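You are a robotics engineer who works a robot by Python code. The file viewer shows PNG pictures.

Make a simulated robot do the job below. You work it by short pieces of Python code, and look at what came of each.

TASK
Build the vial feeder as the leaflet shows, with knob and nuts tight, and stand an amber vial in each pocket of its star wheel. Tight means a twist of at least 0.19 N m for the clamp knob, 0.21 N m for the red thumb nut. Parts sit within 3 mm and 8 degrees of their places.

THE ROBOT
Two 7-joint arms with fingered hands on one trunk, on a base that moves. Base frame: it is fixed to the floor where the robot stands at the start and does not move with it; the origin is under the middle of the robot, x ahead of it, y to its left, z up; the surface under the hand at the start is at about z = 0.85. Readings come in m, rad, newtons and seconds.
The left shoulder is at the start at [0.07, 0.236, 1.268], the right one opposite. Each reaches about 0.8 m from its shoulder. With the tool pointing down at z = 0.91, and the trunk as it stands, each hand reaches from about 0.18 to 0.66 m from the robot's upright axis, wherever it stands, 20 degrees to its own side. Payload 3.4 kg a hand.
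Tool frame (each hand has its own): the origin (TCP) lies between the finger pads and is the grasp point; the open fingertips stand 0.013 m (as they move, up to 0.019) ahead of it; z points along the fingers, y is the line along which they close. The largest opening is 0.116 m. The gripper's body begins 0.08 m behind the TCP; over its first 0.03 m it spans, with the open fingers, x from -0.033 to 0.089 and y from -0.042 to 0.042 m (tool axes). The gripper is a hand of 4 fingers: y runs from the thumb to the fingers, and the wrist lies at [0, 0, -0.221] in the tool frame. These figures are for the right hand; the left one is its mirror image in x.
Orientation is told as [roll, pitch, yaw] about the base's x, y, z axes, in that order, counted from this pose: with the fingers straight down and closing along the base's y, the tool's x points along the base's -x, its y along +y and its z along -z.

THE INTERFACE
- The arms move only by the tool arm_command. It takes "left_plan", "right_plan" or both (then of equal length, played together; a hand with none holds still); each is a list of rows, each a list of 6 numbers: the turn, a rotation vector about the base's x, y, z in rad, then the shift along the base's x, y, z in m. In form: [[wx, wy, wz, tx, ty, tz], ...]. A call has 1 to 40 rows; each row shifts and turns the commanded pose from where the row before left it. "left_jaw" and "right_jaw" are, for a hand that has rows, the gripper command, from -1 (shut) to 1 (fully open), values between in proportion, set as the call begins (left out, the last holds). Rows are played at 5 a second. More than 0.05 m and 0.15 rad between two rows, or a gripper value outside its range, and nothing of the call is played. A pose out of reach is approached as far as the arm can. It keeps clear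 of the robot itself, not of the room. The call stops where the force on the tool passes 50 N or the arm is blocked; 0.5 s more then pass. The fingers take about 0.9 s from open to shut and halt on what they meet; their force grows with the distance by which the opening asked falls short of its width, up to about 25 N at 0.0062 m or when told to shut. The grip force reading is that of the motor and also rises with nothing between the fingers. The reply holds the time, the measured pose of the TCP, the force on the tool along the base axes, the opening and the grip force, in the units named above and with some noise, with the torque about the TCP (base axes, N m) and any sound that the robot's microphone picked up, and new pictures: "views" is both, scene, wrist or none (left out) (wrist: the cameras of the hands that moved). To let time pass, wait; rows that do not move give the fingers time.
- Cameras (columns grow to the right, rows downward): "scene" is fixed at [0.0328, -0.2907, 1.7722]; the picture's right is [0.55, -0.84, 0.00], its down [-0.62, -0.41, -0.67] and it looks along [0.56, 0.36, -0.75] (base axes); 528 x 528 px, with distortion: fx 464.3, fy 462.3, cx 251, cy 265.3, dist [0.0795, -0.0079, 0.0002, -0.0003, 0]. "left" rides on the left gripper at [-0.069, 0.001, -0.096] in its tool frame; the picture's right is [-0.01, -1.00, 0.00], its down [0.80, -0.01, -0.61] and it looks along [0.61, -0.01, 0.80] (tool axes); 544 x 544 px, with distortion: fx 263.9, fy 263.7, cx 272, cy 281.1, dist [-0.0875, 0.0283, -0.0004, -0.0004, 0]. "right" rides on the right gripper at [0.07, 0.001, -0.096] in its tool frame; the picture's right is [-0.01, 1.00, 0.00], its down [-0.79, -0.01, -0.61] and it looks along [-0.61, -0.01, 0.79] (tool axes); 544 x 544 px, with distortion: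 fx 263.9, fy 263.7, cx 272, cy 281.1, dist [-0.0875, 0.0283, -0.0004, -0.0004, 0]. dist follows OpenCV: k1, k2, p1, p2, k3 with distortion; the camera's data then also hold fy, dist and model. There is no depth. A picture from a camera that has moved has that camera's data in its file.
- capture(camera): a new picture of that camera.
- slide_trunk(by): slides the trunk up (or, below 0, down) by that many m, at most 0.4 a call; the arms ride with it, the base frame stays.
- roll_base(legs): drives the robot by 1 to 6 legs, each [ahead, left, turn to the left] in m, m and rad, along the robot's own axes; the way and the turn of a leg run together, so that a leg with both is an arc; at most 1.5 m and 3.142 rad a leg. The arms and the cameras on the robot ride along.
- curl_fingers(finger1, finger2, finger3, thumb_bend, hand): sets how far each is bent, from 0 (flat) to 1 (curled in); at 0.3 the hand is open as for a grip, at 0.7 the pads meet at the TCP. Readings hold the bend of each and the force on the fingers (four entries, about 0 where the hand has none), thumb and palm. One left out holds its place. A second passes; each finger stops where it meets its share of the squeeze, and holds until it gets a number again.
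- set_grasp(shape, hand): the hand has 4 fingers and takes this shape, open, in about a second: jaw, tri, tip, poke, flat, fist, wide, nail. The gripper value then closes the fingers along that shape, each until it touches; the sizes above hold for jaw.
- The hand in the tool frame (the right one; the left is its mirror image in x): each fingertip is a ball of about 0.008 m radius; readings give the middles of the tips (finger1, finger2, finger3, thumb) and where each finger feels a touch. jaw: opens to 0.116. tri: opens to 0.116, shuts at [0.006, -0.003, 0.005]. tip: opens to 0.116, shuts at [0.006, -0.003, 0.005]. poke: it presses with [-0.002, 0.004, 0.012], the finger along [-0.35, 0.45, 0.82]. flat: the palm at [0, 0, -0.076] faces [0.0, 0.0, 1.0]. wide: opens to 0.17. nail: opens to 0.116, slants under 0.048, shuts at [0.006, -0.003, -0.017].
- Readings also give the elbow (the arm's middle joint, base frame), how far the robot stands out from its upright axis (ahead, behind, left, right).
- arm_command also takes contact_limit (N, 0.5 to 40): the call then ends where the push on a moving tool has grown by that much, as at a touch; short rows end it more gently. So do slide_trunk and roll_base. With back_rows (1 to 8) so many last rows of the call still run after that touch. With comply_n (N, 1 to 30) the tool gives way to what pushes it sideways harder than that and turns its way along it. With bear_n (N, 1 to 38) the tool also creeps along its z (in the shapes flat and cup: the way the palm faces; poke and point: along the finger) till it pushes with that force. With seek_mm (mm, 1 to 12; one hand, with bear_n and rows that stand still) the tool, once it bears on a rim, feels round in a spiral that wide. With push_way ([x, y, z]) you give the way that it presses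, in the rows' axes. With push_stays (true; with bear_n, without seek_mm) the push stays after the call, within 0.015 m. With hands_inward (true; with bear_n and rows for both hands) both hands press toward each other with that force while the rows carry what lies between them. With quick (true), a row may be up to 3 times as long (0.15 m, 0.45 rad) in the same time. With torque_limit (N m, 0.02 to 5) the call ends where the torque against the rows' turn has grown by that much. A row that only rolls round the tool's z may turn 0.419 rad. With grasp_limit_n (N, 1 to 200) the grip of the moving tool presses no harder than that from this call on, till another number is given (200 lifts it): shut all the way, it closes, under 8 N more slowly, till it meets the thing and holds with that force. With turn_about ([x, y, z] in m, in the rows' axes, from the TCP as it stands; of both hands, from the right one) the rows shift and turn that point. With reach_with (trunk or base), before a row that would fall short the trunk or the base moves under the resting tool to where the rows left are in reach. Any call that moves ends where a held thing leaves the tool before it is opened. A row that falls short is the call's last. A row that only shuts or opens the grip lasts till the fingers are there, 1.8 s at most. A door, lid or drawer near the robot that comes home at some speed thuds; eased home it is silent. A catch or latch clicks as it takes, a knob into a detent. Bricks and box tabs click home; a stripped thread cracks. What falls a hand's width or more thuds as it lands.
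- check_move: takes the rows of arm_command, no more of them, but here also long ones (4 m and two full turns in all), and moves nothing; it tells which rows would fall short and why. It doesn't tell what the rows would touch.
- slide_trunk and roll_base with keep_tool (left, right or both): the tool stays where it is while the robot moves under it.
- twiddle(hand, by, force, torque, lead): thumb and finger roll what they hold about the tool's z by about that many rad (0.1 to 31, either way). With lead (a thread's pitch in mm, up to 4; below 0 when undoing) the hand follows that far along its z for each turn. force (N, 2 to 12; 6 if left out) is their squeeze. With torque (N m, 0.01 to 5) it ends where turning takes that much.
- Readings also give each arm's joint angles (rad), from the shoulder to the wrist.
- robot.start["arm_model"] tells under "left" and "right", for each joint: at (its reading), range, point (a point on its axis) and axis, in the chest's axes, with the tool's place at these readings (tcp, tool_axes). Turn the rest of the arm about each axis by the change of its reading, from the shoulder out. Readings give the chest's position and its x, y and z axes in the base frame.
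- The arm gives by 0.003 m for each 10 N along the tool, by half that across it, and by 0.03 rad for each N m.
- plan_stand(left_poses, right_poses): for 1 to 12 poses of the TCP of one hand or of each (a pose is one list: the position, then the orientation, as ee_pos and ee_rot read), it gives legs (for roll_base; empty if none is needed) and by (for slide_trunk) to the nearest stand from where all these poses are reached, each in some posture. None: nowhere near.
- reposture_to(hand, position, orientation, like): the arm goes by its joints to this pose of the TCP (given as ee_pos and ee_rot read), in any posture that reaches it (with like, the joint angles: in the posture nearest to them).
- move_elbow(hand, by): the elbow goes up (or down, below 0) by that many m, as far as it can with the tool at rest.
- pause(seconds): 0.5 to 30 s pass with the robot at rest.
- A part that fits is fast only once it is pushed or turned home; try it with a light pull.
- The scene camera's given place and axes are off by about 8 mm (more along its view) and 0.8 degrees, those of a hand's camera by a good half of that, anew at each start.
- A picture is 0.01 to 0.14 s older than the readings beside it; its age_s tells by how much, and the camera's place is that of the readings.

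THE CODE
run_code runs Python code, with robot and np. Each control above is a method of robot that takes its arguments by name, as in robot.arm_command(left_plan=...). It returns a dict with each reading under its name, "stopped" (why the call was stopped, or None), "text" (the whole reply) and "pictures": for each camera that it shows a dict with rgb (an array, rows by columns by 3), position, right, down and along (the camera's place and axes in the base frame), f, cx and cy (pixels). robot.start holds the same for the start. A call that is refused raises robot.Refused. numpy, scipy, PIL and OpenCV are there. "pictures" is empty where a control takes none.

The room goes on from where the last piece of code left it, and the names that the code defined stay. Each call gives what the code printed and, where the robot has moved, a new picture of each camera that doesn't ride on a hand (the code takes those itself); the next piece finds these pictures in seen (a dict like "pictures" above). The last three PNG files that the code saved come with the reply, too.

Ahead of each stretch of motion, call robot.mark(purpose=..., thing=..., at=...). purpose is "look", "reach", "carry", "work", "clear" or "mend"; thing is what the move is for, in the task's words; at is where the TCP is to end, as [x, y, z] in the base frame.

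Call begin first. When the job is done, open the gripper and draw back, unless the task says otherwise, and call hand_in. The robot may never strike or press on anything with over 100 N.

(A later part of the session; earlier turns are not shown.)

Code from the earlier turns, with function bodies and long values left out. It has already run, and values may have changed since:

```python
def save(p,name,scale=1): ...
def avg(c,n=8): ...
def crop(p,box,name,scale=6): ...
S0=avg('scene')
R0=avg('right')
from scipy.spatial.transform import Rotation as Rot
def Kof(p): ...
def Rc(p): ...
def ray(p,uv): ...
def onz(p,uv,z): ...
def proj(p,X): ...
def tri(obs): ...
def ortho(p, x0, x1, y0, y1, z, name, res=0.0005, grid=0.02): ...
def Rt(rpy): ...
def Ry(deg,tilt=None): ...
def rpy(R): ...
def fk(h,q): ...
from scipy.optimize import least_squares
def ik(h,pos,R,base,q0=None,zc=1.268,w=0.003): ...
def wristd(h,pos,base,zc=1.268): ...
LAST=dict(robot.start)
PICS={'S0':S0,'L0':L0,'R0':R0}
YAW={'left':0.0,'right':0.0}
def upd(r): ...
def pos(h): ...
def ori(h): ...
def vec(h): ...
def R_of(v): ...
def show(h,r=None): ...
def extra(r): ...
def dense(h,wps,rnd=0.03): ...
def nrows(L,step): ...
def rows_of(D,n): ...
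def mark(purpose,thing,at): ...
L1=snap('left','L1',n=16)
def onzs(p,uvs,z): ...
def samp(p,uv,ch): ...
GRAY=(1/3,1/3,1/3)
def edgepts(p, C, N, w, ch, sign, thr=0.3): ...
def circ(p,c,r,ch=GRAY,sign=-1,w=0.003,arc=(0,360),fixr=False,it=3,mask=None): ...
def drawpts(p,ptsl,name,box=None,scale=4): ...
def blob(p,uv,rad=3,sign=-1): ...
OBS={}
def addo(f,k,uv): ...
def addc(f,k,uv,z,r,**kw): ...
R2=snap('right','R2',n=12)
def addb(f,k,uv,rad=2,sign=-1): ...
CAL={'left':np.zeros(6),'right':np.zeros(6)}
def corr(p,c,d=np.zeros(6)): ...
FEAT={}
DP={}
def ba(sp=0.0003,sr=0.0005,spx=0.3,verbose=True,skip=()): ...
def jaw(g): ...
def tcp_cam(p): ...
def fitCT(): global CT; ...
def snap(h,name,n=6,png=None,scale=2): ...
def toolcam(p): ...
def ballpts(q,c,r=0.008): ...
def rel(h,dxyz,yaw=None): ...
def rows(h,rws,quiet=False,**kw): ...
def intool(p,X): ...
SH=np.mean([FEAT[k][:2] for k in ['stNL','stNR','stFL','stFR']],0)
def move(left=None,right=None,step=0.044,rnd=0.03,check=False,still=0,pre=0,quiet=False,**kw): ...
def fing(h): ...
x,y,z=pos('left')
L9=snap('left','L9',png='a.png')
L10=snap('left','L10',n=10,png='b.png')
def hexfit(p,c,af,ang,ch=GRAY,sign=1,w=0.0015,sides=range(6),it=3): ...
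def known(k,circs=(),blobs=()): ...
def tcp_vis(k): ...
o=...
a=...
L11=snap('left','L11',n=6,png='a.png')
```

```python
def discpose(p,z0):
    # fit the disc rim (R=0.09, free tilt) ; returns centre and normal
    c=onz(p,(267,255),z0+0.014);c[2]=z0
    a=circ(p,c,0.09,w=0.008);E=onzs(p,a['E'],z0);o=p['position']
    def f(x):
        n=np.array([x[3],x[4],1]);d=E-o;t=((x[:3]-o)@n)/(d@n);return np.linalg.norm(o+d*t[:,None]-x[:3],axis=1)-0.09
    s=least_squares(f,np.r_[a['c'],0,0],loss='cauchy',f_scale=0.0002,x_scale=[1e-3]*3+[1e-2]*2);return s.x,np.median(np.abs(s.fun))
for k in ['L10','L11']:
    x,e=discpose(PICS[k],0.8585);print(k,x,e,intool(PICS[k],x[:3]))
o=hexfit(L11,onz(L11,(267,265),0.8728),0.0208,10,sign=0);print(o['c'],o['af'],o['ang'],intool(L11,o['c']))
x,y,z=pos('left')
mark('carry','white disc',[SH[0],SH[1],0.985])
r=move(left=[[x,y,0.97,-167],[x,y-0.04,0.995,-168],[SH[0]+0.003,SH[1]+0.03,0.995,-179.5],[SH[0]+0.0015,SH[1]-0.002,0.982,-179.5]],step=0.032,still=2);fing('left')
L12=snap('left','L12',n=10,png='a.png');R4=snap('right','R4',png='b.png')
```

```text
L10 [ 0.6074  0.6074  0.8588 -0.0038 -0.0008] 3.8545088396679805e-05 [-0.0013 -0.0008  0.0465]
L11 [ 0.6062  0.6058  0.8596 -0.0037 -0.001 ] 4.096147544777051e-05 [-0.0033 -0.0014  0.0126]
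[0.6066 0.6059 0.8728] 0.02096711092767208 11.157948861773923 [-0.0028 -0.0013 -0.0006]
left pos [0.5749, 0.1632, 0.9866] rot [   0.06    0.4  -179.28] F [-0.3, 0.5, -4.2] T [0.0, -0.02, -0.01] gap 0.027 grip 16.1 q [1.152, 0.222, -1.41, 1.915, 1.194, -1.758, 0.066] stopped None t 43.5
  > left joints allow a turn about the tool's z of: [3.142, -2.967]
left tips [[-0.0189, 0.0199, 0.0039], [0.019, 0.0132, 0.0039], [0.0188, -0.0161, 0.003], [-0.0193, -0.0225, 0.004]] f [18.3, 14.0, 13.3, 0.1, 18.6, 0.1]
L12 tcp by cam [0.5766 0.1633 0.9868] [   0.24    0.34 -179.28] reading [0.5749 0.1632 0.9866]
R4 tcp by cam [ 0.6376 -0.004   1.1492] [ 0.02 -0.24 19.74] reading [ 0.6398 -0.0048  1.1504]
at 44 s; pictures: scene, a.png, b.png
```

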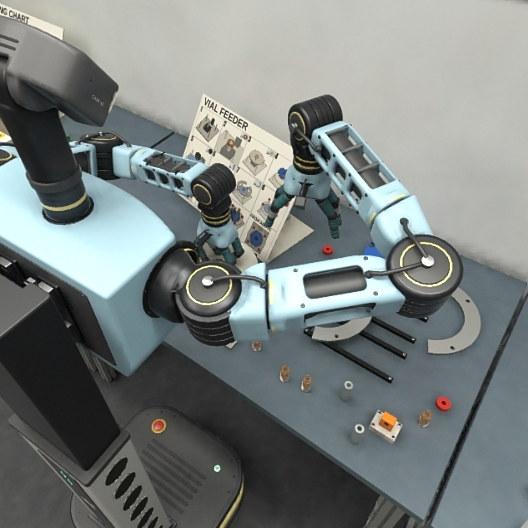

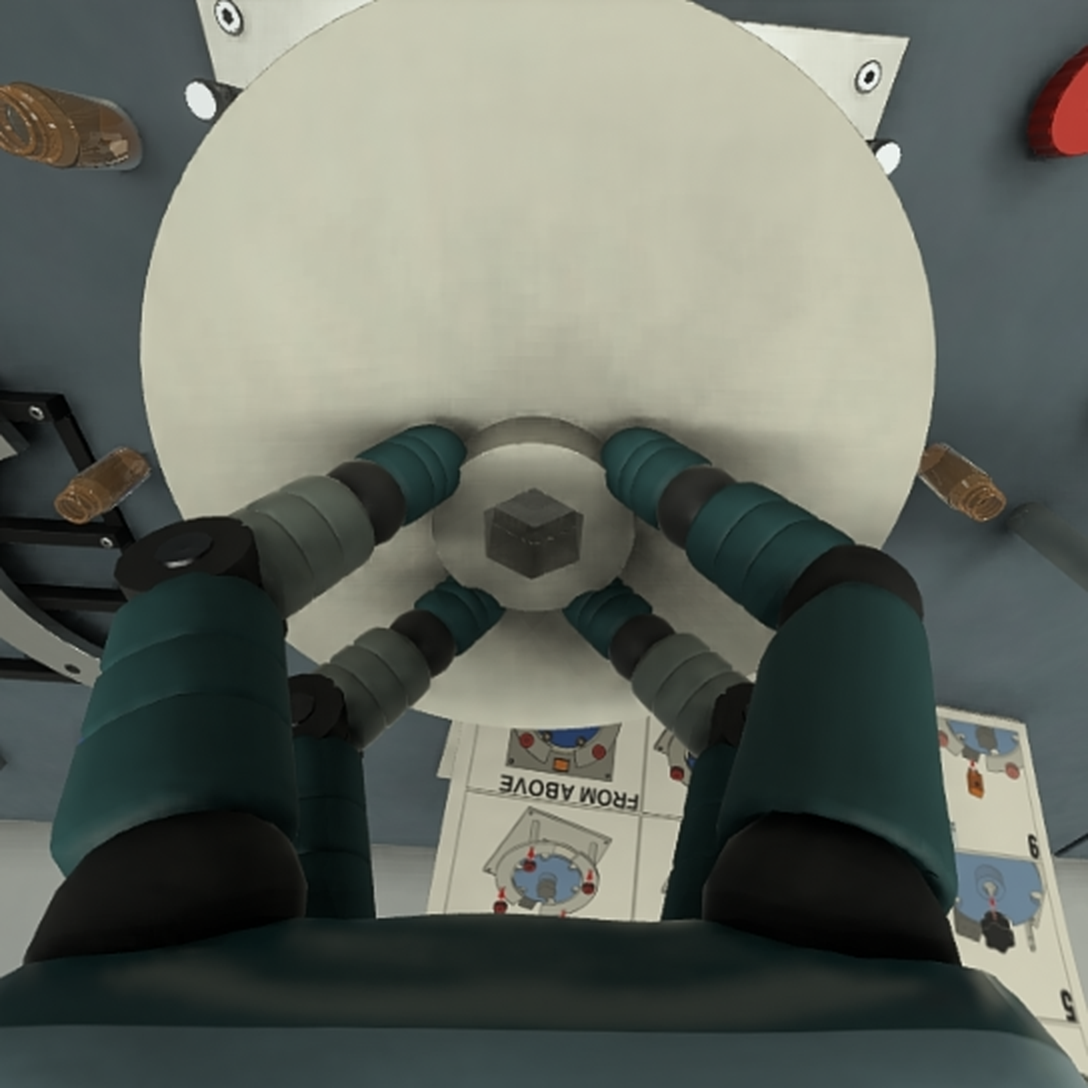

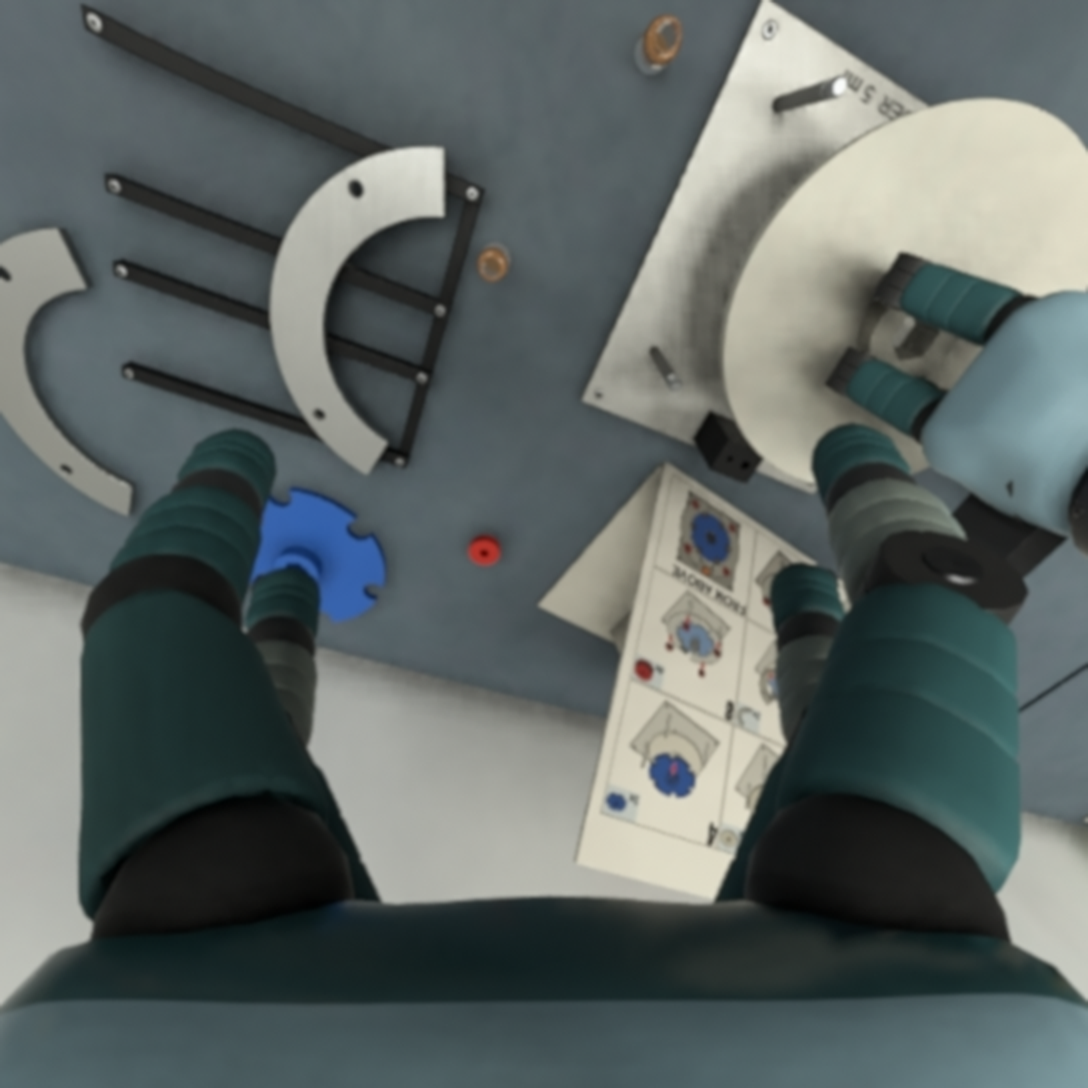

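```python
def locate(k,sp=0.001,sr=0.001,spx=0.25):
    p=PICS[k];fs=[f for f in OBS if k in OBS[f] and f in FEAT];X=np.array([FEAT[f] for f in fs]);U=np.array([OBS[f][k] for f in fs])
    def f(d): return np.r_[((proj(corr(p,CAL[p['h']],d),X)-U)/spx).ravel(),d/([sp]*3+[sr]*3)]
    s=least_squares(f,np.zeros(6),x_scale=1e-3,loss='soft_l1',f_scale=2);DP[k]=s.x;p.update(corr(p,CAL[p['h']],s.x))
    print('locate',k,np.round(s.x*1000,2),dict(zip(fs,np.round((proj(p,X)-U),1).tolist())),'tcp',tcp_vis(k)[0])
known('L12',['stNR'],[('scNL',5,-1),('scNR',4,-1),('rk5',5,1),('rk6',5,1),('g1b',5,-1)])
locate('L12')
x,e=discpose(L12,0.974);print(x,e)
n=np.array([x[3],x[4],1]);print('hole bottom',x[:3]-0.007*n,'top',x[:3]+0.0135*n)
o=hexfit(L12,x[:3]+0.0135*n,0.0208,-2,sign=0);print(o['c'],o['af'],o['ang'],o['res'])
PY=np.degrees(np.arctan2(*((FEAT['stFL']+FEAT['stFR']-FEAT['stNL']-FEAT['stNR'])[[1,0]])));print(PY,FEAT['shaft'])
h9=hexfit(L9,[0.5745,0.163,0.9375],0.014,-2.4,sign=0,w=0.001);print(h9['c'],h9['af'],h9['ang'])
```

```text
L12 stNR [ 0.0011 -0.0001  0.    ] 0.0030 0.00004
L12 scNL [-0.3647  1.881 ]
L12 scNR [0.678  2.3405]
L12 rk5 [0.1944 0.8478]
L12 rk6 [0.4358 0.8315]
L12 g1b [-0.249   1.6456]
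locate L12 [-0.92 -0.23 -0.3   0.63  0.39  0.06] {'scNL': [0.0, 0.3], 'scNR': [-0.2, 0.0], 'g1b': [0.4, -0.8], 'stNR': [0.0, -0.3], 'rk5': [0.1, 0.4], 'rk6': [-0.2, 0.2]} tcp [0.5756 0.1631 0.9865]
[ 0.5725  0.1645  0.9737 -0.0197 -0.0103] 6.305630920266925e-05
hole bottom [0.5726 0.1645 0.9667] top [0.5722 0.1643 0.9872]
[0.5724 0.1643 0.9872] 0.02110132248164258 -1.1035785846552701 6.244203098977868e-05
-2.3868817798609494 [0.5745 0.163  0.9496]
[0.5748 0.1627 0.9375] 0.01449637538946686 -3.0085933782661227
at 44 s; pictures: none, as the robot has not moved
```

```python
mark('carry','white disc',[SH[0]+0.003,SH[1]-0.001,0.915])
r=rows('left',[[-0.009,0.016,-0.023,0.0022,-0.0013,-0.008]]+[[0,0,-0.005]]*11+[[0,0,-0.0025]]*6,contact_limit=5);fing('left')
L13=snap('left','L13',n=6,png='a.png')
```

```text
left pos [0.5779, 0.1612, 0.9181] rot [  0.52  -0.63 179.34] F [-0.5, 1.4, -2.3] T [-0.04, -0.06, 0.0] gap 0.0273 grip 15.7 q [1.059, 0.227, -1.508, 1.813, 1.082, -1.623, -0.026] stopped stopped in row 16 (left hand): the force on the tool changed by as much as was asked; the commanded pose now lies on the row's line, as far along as the tool got t 47.3
  > left joints allow a turn about the tool's z of: [2.967, -3.316]
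  > stopped in row 16 (left hand): the force on the tool changed by as much as was asked; the commanded pose now lies on the row's line, as far along as the tool got
left tips [[-0.0189, 0.0199, 0.0039], [0.019, 0.0132, 0.0039], [0.0197, -0.016, 0.0036], [-0.0188, -0.0224, 0.004]] f [20.1, 12.5, 14.1, 0.0, 19.2, 0.0]
L13 tcp by cam [0.5788 0.1616 0.9188] [  0.5   -0.59 179.31] reading [0.5779 0.1612 0.9181]
at 47 s; pictures: scene, a.png
```

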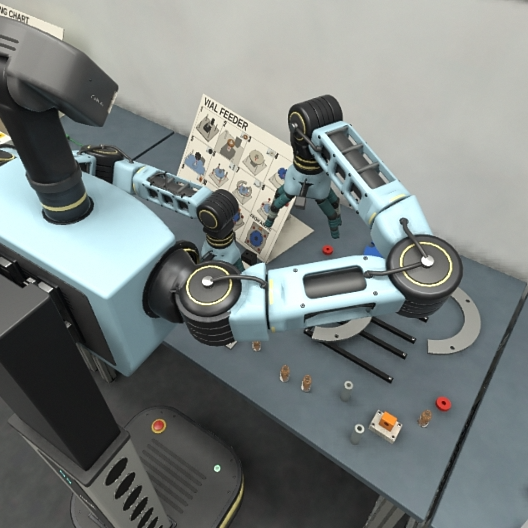

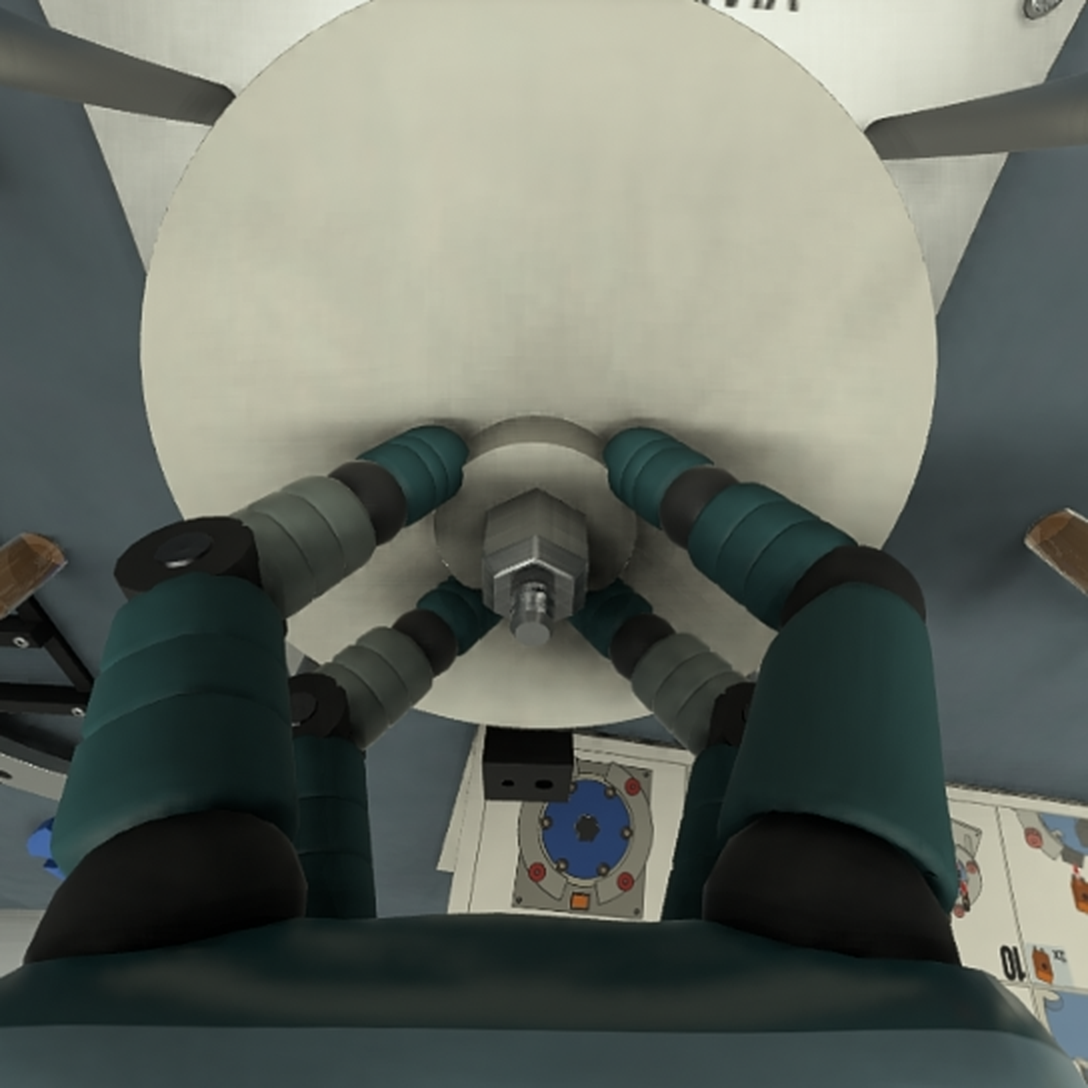

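```python
x,y,z=pos('left')
mark('clear','white disc',[x,y,0.98])
r=move(left=[[x,y,0.98,-180]],pre=2,left_jaw=jaw(0.06),step=0.03)
L14=snap('left','L14',png='a.png')
known('L14',['stNR','stNL','shaft'],[('scNL',5,-1),('scNR',4,-1),('phS',4,-1),('phB',5,-1)])
locate('L14')
print(discpose(L14,0.904) if 0 else '')
def rimpose(p,c,R,ch=GRAY,sign=-1,w=0.004,mask=None):
    a=circ(p,c,R,ch=ch,sign=sign,w=w,mask=mask);E=onzs(p,a['E'],c[2]);o=p['position']
    def f(x):
        n=np.array([x[3],x[4],1]);d=E-o;t=((x[:3]-o)@n)/(d@n);return np.linalg.norm(o+d*t[:,None]-x[:3],axis=1)-R
    s=least_squares(f,np.r_[a['c'],0,0],loss='cauchy',f_scale=0.0002,x_scale=[1e-3]*3+[1e-2]*2);return s.x,np.median(np.abs(s.fun)),a
x,e,a=rimpose(L14,[0.5745,0.163,0.904],0.09,ch=(1,0,-1));print(x,e)
ortho(R0,0.82,1.0,-0.24,-0.05,0.858,'b.png',0.0002,0.01)
ortho(R2,0.82,1.0,-0.24,-0.05,0.858,'c.png',0.0002,0.01)
```

```text
left pos [0.5775, 0.1607, 0.9801] rot [  0.17  -0.17 179.97] F [0.1, 0.6, 0.0] T [0.01, -0.01, 0.04] gap 0.0597 grip 0.1 q [1.138, 0.209, -1.405, 1.89, 1.185, -1.756, 0.035] stopped None t 50.3
  > left joints allow a turn about the tool's z of: [2.967, -3.142]
L14 tcp by cam [0.5774 0.1604 0.9825] [  0.19  -0.12 179.84] reading [0.5775 0.1607 0.9801]
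L14 stNR [ 0.0001 -0.0003  0.    ] 0.0030 0.00004
L14 stNL [0.     0.0009 0.    ] 0.0030 0.00004
L14 shaft [0.0005 0.0003 0.    ] 0.0029 0.00005
L14 scNL [ 1.5089 -0.1759]
L14 scNR [0.2623 0.0796]
L14 phS [0.1581 0.8251]
L14 phB [0.2257 0.922 ]
locate L14 [-0.06 -0.12 -0.93 -1.13  0.23 -0.27] {'scNL': [-0.1, 0.1], 'scNR': [-0.3, -0.1], 'stNL': [-0.1, 0.0], 'stNR': [0.2, -0.1], 'shaft': [-0.0, 0.2], 'phS': [0.2, 0.0], 'phB': [0.2, -0.1]} tcp [0.5773 0.1602 0.9816]

[ 0.5748  0.1627  0.9056 -0.006  -0.0003] 7.026922053609413e-05
at 50 s; pictures: scene, a.png, b.png, c.png
```

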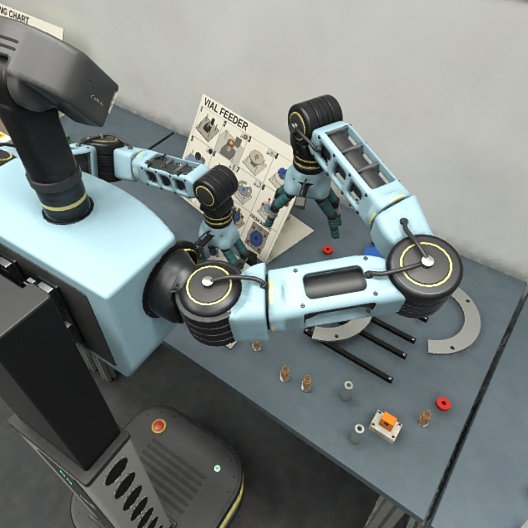

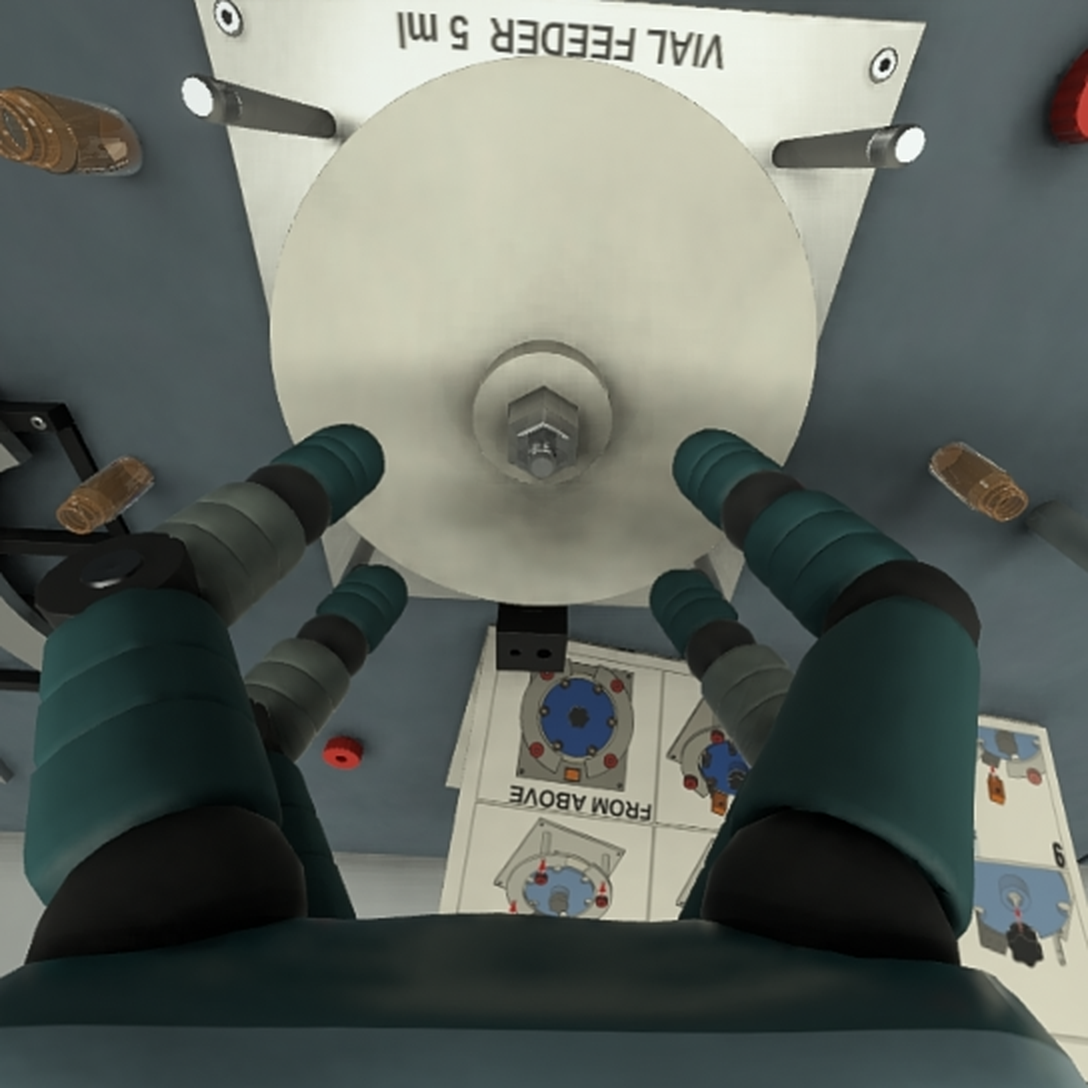

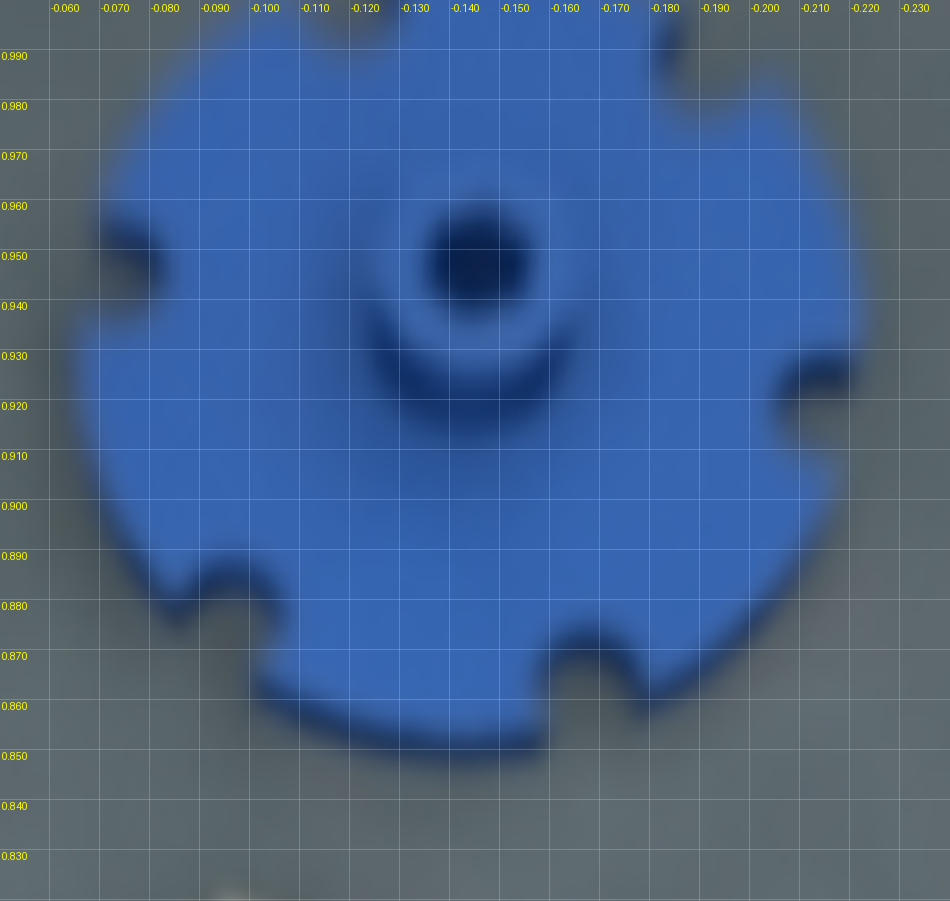

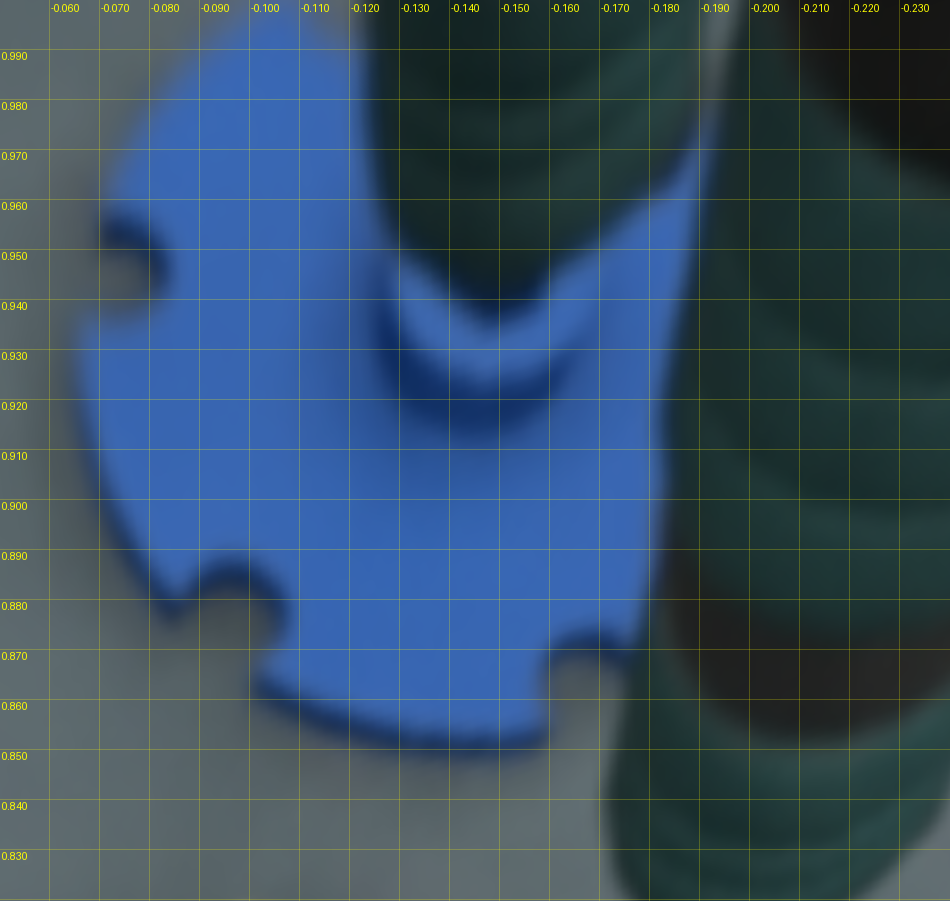

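```python
def legto(x,y,th):
    x0,y0,t0=LAST['robot x, y, heading'];dt=th-t0;a=-(t0+dt/2);s=np.sinc(dt/2/np.pi)
    d=np.array([[np.cos(a),-np.sin(a)],[np.sin(a),np.cos(a)]])@[x-x0,y-y0]/s
    return [float(d[0]),float(d[1]),float(dt)]
def drive(x,y,th,**kw):
    r=upd(robot.roll_base(legs=[legto(x,y,th)],**kw));print(r['robot x, y, heading'],r['stopped'],r['stands out']);extra(r);show('left');show('right');return r
print(tri([(L1,(240+553/4-.5,638/4-.5)),(S0,(135.6,248.6))]),onz(L1,(240+553/4-.5,638/4-.5),0.875))
mark('reach','clamp knob',[0.619,0.534,1.0])
r=move(left=[[0.58,0.2,1.0,-180],[0.619,0.534,1.0,-180]])
mark('reach','star wheel',[0.731,-0.06,1.15])
r=drive(0.295,0.03,0.262)
L15=snap('left','L15',png='a.png');R5=snap('right','R5',png='b.png')
```

```text
(array([0.5727, 0.4385, 0.8808]), [array([-5.4,  8.2]), array([-3.6,  1. ])]) [0.5664 0.4459 0.875 ]
left pos [0.62, 0.5325, 0.9993] rot [ -0.11   0.23 179.85] F [-0.6, 0.8, -0.1] T [-0.02, 0.02, -0.02] gap 0.0597 grip 0.0 q [1.084, 1.452, -1.222, 2.15, 1.445, -1.485, -0.88] stopped None t 53.6
  > left joints allow a turn about the tool's z of: [2.094, -3.84]
[0.2913, 0.0219, 0.259] None [0.45, 0.263, 0.572, 0.517]

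left pos [0.578, 0.4454, 0.9984] rot [   0.      0.23 -165.53] F [0.0, -0.2, -0.8] T [-0.01, -0.01, 0.0] gap 0.0597 grip 0.0 q [1.084, 1.45, -1.222, 2.15, 1.445, -1.487, -0.878] stopped None t 55.9
right pos [0.7304, -0.0679, 1.1503] rot [-0.06 -0.29 34.49] F [-0.8, 1.1, -0.2] T [0.0, 0.01, -0.01] gap 0.1159 grip 0.1 q [1.738, 1.007, -1.415, 2.077, -1.349, 1.782, 2.325] stopped None t 55.9
L15 tcp by cam [0.5775 0.4443 1.0002] [  -0.02    0.25 -165.65] reading [0.578  0.4454 0.9984]
R5 tcp by cam [ 0.7295 -0.0685  1.1501] [-0.13 -0.24 34.45] reading [ 0.7304 -0.0679  1.1503]
at 56 s; pictures: scene, a.png, b.png
```

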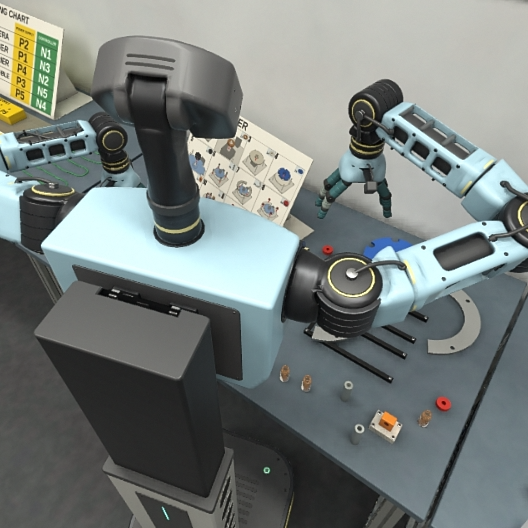

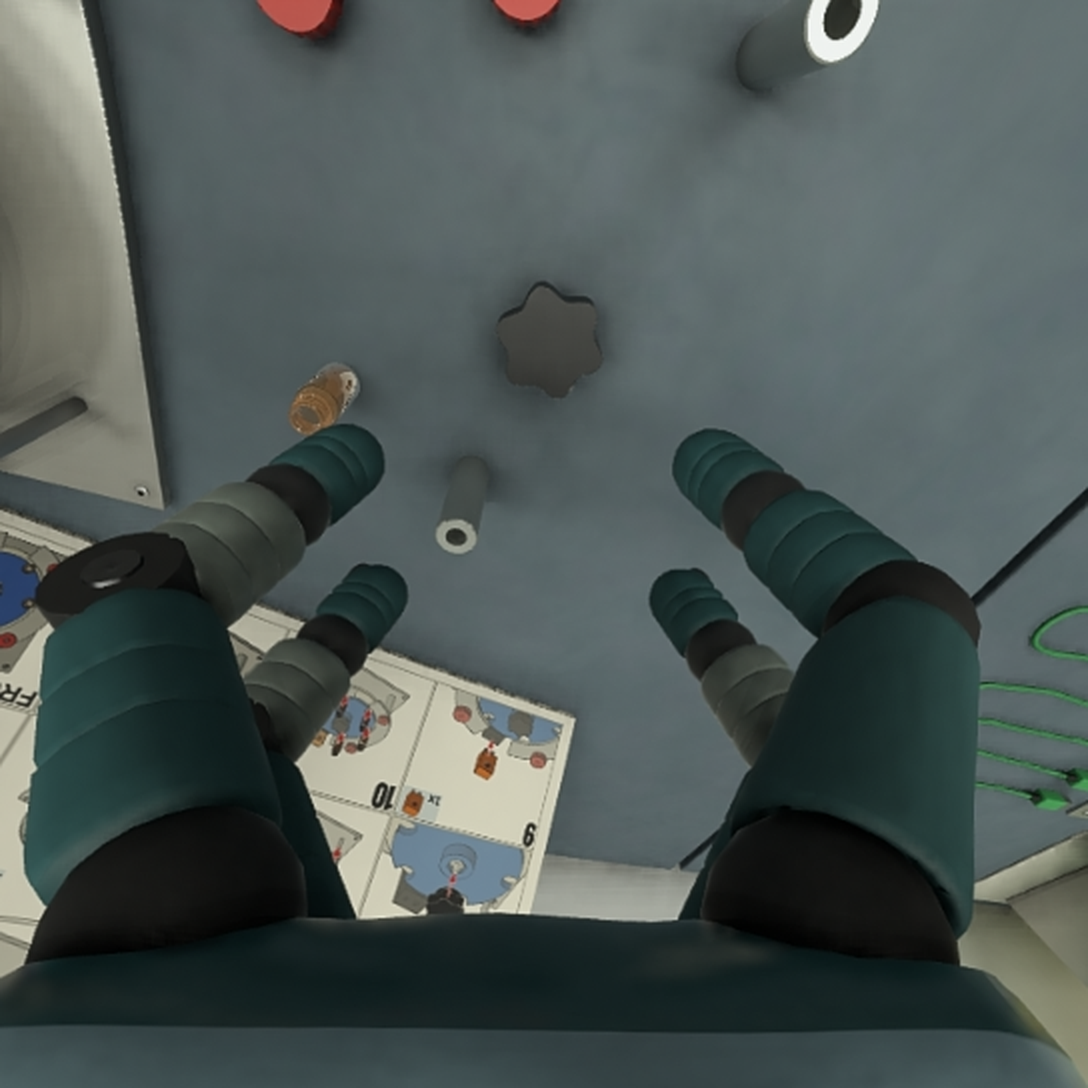

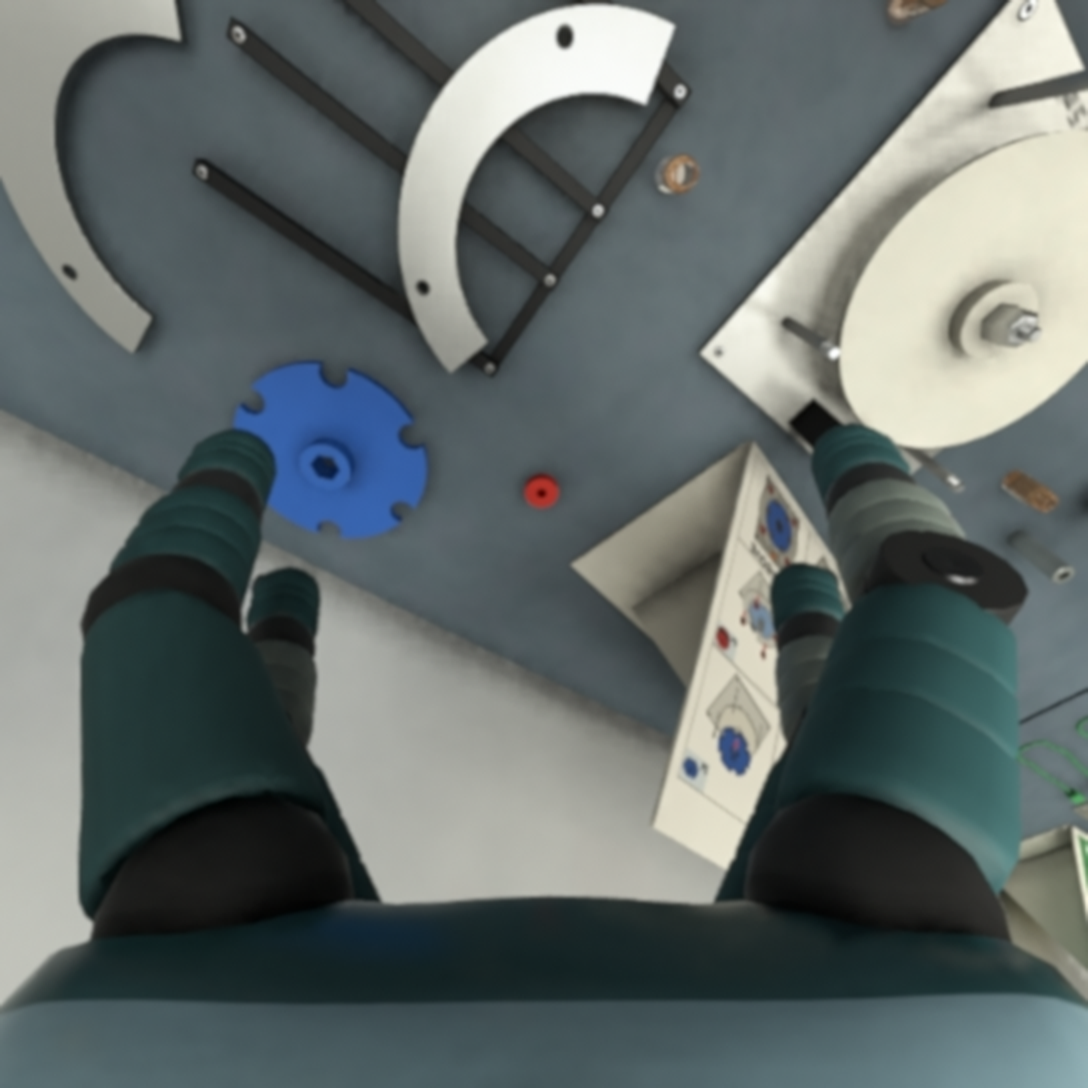

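```python
known('R5',[],[('scFR',3,-1),('rk3',5,1),('rk5',5,1),('rk6',5,1),('rk7',5,1),('rk8',4,1),('g1a',8,-1),('g1b',5,-1)])
addc('nut4','R5',(270.5,246),0.861,0.014,ch=(1,0,0))
addc('sp2','L15',(228,267.5),0.911,0.0085)
o=circ(L15,FEAT['sp1'],0.0085,mask=lambda a:(a<100)|(a>290),fixr=True);addo('sp1','L15',o['uv'])
known('L15',[],[('scFL',2,-1)])
def starfit(p,c,z,ang,R=0.078,w=0.003,sel=None):
    c=np.array([c[0],c[1],z]);m=lambda a:(np.abs((a-ang)%60-30)<18)&(sel(a) if sel else True)
    o=circ(p,c,R,ch=(-1,0,1),w=w,mask=m);return o
for k in ['R0','R1','R5']:
    o=starfit(PICS[k],(0.931,-0.143),0.858,78.7,sel=(lambda a:(a<190)|(a>320)) if k=='R5' else None);addo('star',k,o['uv']);print(k,o['c'],o['r'],o['res'])
for k,uv in [('R0',(251.3,327.6)),('R1',(224,374.5)),('R5',(162.5,233))]: print(addb('shub',k,uv,9 if k=='R5' else 7))
ba(sp=0.0009,sr=0.001,verbose=False);print(FEAT['star'],FEAT['shub'],{k:DP[k]*1000 for k in ['R5','L15']})
S=FEAT['star']
Rw=[[S[0]-0.02,S[1]+0.01,1.0,47],[S[0],S[1],0.95,49],[S[0],S[1],0.908,49]]
mark('reach','star wheel',Rw[-1][:3])
r=move(right=Rw,right_jaw=jaw(0.052),still=1)
R6=snap('right','R6',n=10,png='a.png')
```

```text
R5 scFR [-0.2453 -0.5519]
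R5 rk3 [ 0.871  -0.3951]
R5 rk5 [-0.4442  0.2827]
R5 rk6 [-0.0416 -0.0512]
R5 rk7 [-0.0862 -0.685 ]
R5 rk8 [ 0.1938 -1.0137]
R5 g1a [-0.1895 -0.1608]
R5 g1b [ 0.2011 -0.3938]
nut4 R5 [0.8598 0.0174 0.861 ] r 0.0141 n 90 res 0.00003 [270.3838 246.207 ]
sp2 L15 [0.6455 0.427  0.911 ] r 0.0087 n 90 res 0.00011 [227.6314 267.9839]
L15 scFL [-0.1926 -0.7751]
R0 [ 0.9309 -0.1433  0.858 ] 0.07839948360334466 1.9634623940494034e-05
R1 [ 0.931  -0.1431  0.858 ] 0.07825708170741161 2.513534870474815e-05
R5 [ 0.9304 -0.1439  0.858 ] 0.07897767965126175 2.8638134993895503e-05
[251.3584 327.5821]
[222.7268 372.499 ]
[162.2003 233.2281]
cost 111.80289582337306 n 194
CAL {'left': array([  3.3375,  -1.0888,   0.3834, -12.5024,  -0.265 ,  -5.4792]), 'right': array([ 1.1678,  0.9985, -0.4798, -1.9605,  2.911 ,  1.3709])} sd [0.5786 1.3955 1.7441 1.3368 1.4131 1.3905 1.1507 1.5449 1.8388 1.573  1.7544 1.6667]
[ 0.9313 -0.1434  0.8574] [ 0.9371 -0.1444  0.8641] {'R5': array([ 0.0767,  0.1486,  0.8035, -0.1127,  0.0445,  0.3302]), 'L15': array([ 0.5427, -0.1151, -0.2221, -0.2089, -0.3072,  0.4985])}
right pos [0.9327, -0.1427, 0.9069] rot [ 0.11  0.29 48.87] F [-0.3, 0.1, -0.1] T [-0.06, -0.08, -0.04] gap 0.0512 grip 0.0 q [1.304, 0.714, -1.574, 1.035, -1.656, 1.318, 1.307] stopped None t 58.4
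  > right joints allow a turn about the tool's z of: [1.571, -4.189]
R6 tcp by cam [ 0.9326 -0.1431  0.9059] [ 0.01  0.33 48.88] reading [ 0.9327 -0.1427  0.9069]
at 58 s; pictures: scene, a.png
```

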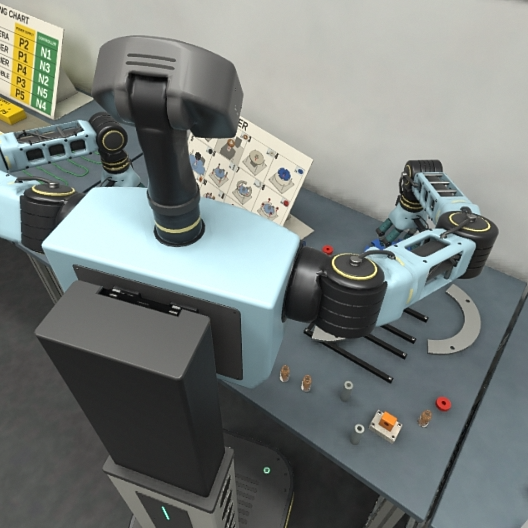

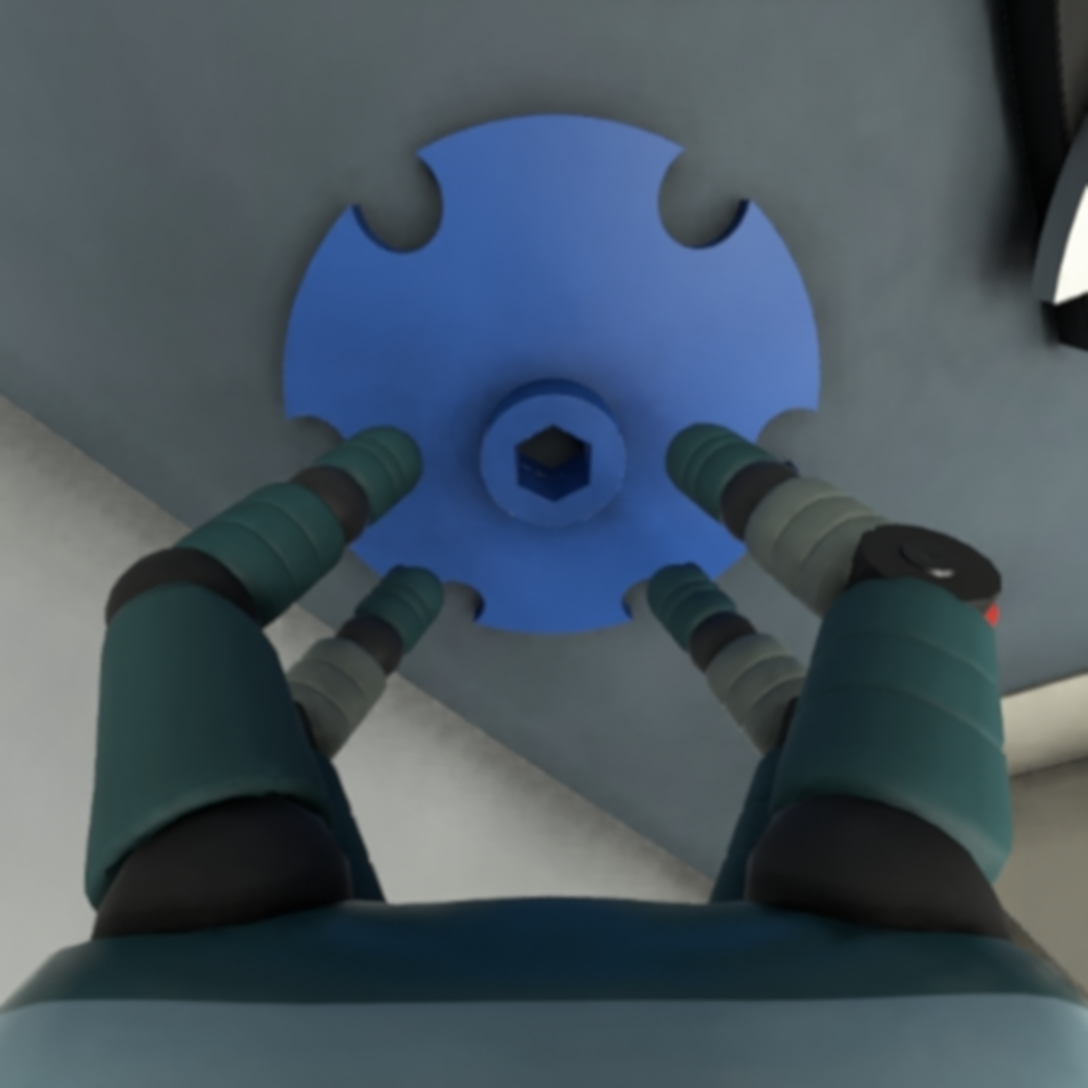

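```python
OBS.pop('shub');FEAT.pop('shub')
fitCT();print(CT['left'][0],CT['right'][0])
for h,nom in [('left',[-0.069,0.001,-0.096]),('right',[0.07,0.001,-0.096])]:
    CT[h]=(np.clip(CT[h][0],np.array(nom)-0.0003,np.array(nom)+0.0003),CT[h][1])
def tipcheck(p,hand_y):
    # inner edges of the four tips along picture rows -> tool y of the mid-line
    q=toolcam(p);out=[]
    for xx in [-0.019,0.019]:
        e=[]
        for sg in [-1,1]:
            C=np.array([[xx+d,sg*(hand_y-0.0075),0.005] for d in [-.001,0,.001]]);N=np.array([[0,sg,0.]]*3)
            E,ok=edgepts(q,C,N,0.004,(-1,1,0),1);e.append(E[:,1].mean())
        out.append((np.mean(e),e[1]-e[0]))
    return np.round(np.array(out)*1000,2).tolist()
for k,hy in [('L3',0.034),('L10',0.035),('L9',0.035),('L14',0.038),('R6',0.0336),('R5',0.066),('R0',0.066)]: print(k,tipcheck(PICS[k],hy))
o=starfit(R6,S,0.858,78.7,sel=lambda a:np.abs((a-229+180)%360-180)<80);print(o['c'],o['r'],o['res']);addo('star','R6',o['uv'])
for z in [0.868,0.87,0.872]:
    hx=hexfit(R6,onz(R6,(276.5,232),z),0.021,48.7,ch=(0,0,1));print(hx['c'],hx['af'],hx['ang'],hx['res'],intool(R6,hx['c']))
for z in [0.856,0.858,0.86]:
    o=starfit(R6,S,z,78.7,sel=lambda a:np.abs((a-229+180)%360-180)<80);print(o['c'],o['r'],intool(R6,o['c']))
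a=circ(R6,hx['c'],0.02,ch=(0,0,1));print(a['c'],a['r'])
```

```text
[-0.0684  0.0003 -0.0963] [ 0.0694  0.0002 -0.0962]
L3 [[0.33, 53.07], [0.66, 52.65]]
L10 [[0.3, 54.92], [0.41, 55.78]]
L9 [[0.36, 54.83], [0.36, 55.72]]
L14 [[0.49, 61.48], [0.76, 62.14]]
R6 [[1.83, 53.02], [1.72, 55.56]]
R5 [[1.37, 117.85], [-0.3, 120.2]]
R0 [[1.37, 117.68], [1.44, 117.12]]
[ 0.9292 -0.1423  0.858 ] 0.07820115851002493 3.066485243732875e-05
[ 0.9304 -0.1407  0.868 ] 0.021060084080301744 49.02802253817988 3.793733083645723e-05 [0.0002 0.0041 0.0383]
[ 0.9297 -0.1414  0.87  ] 0.020750178648644594 49.02827354108517 3.778429895546012e-05 [0.0012 0.0041 0.0363]
[ 0.9291 -0.1422  0.872 ] 0.02044025677066753 49.028537929454004 3.7857368945993196e-05 [0.0022 0.0041 0.0343]
[ 0.9298 -0.1416  0.856 ] 0.0792724145885931 [0.0012 0.0039 0.0503]
[ 0.9292 -0.1423  0.858 ] 0.07820115851002493 [0.0021 0.0039 0.0483]
[ 0.9287 -0.143   0.86  ] 0.07712932886853775 [0.003  0.0039 0.0464]
[ 0.9291 -0.1423  0.872 ] 0.019995693033011866
at 58 s; pictures: none, as the robot has not moved
```

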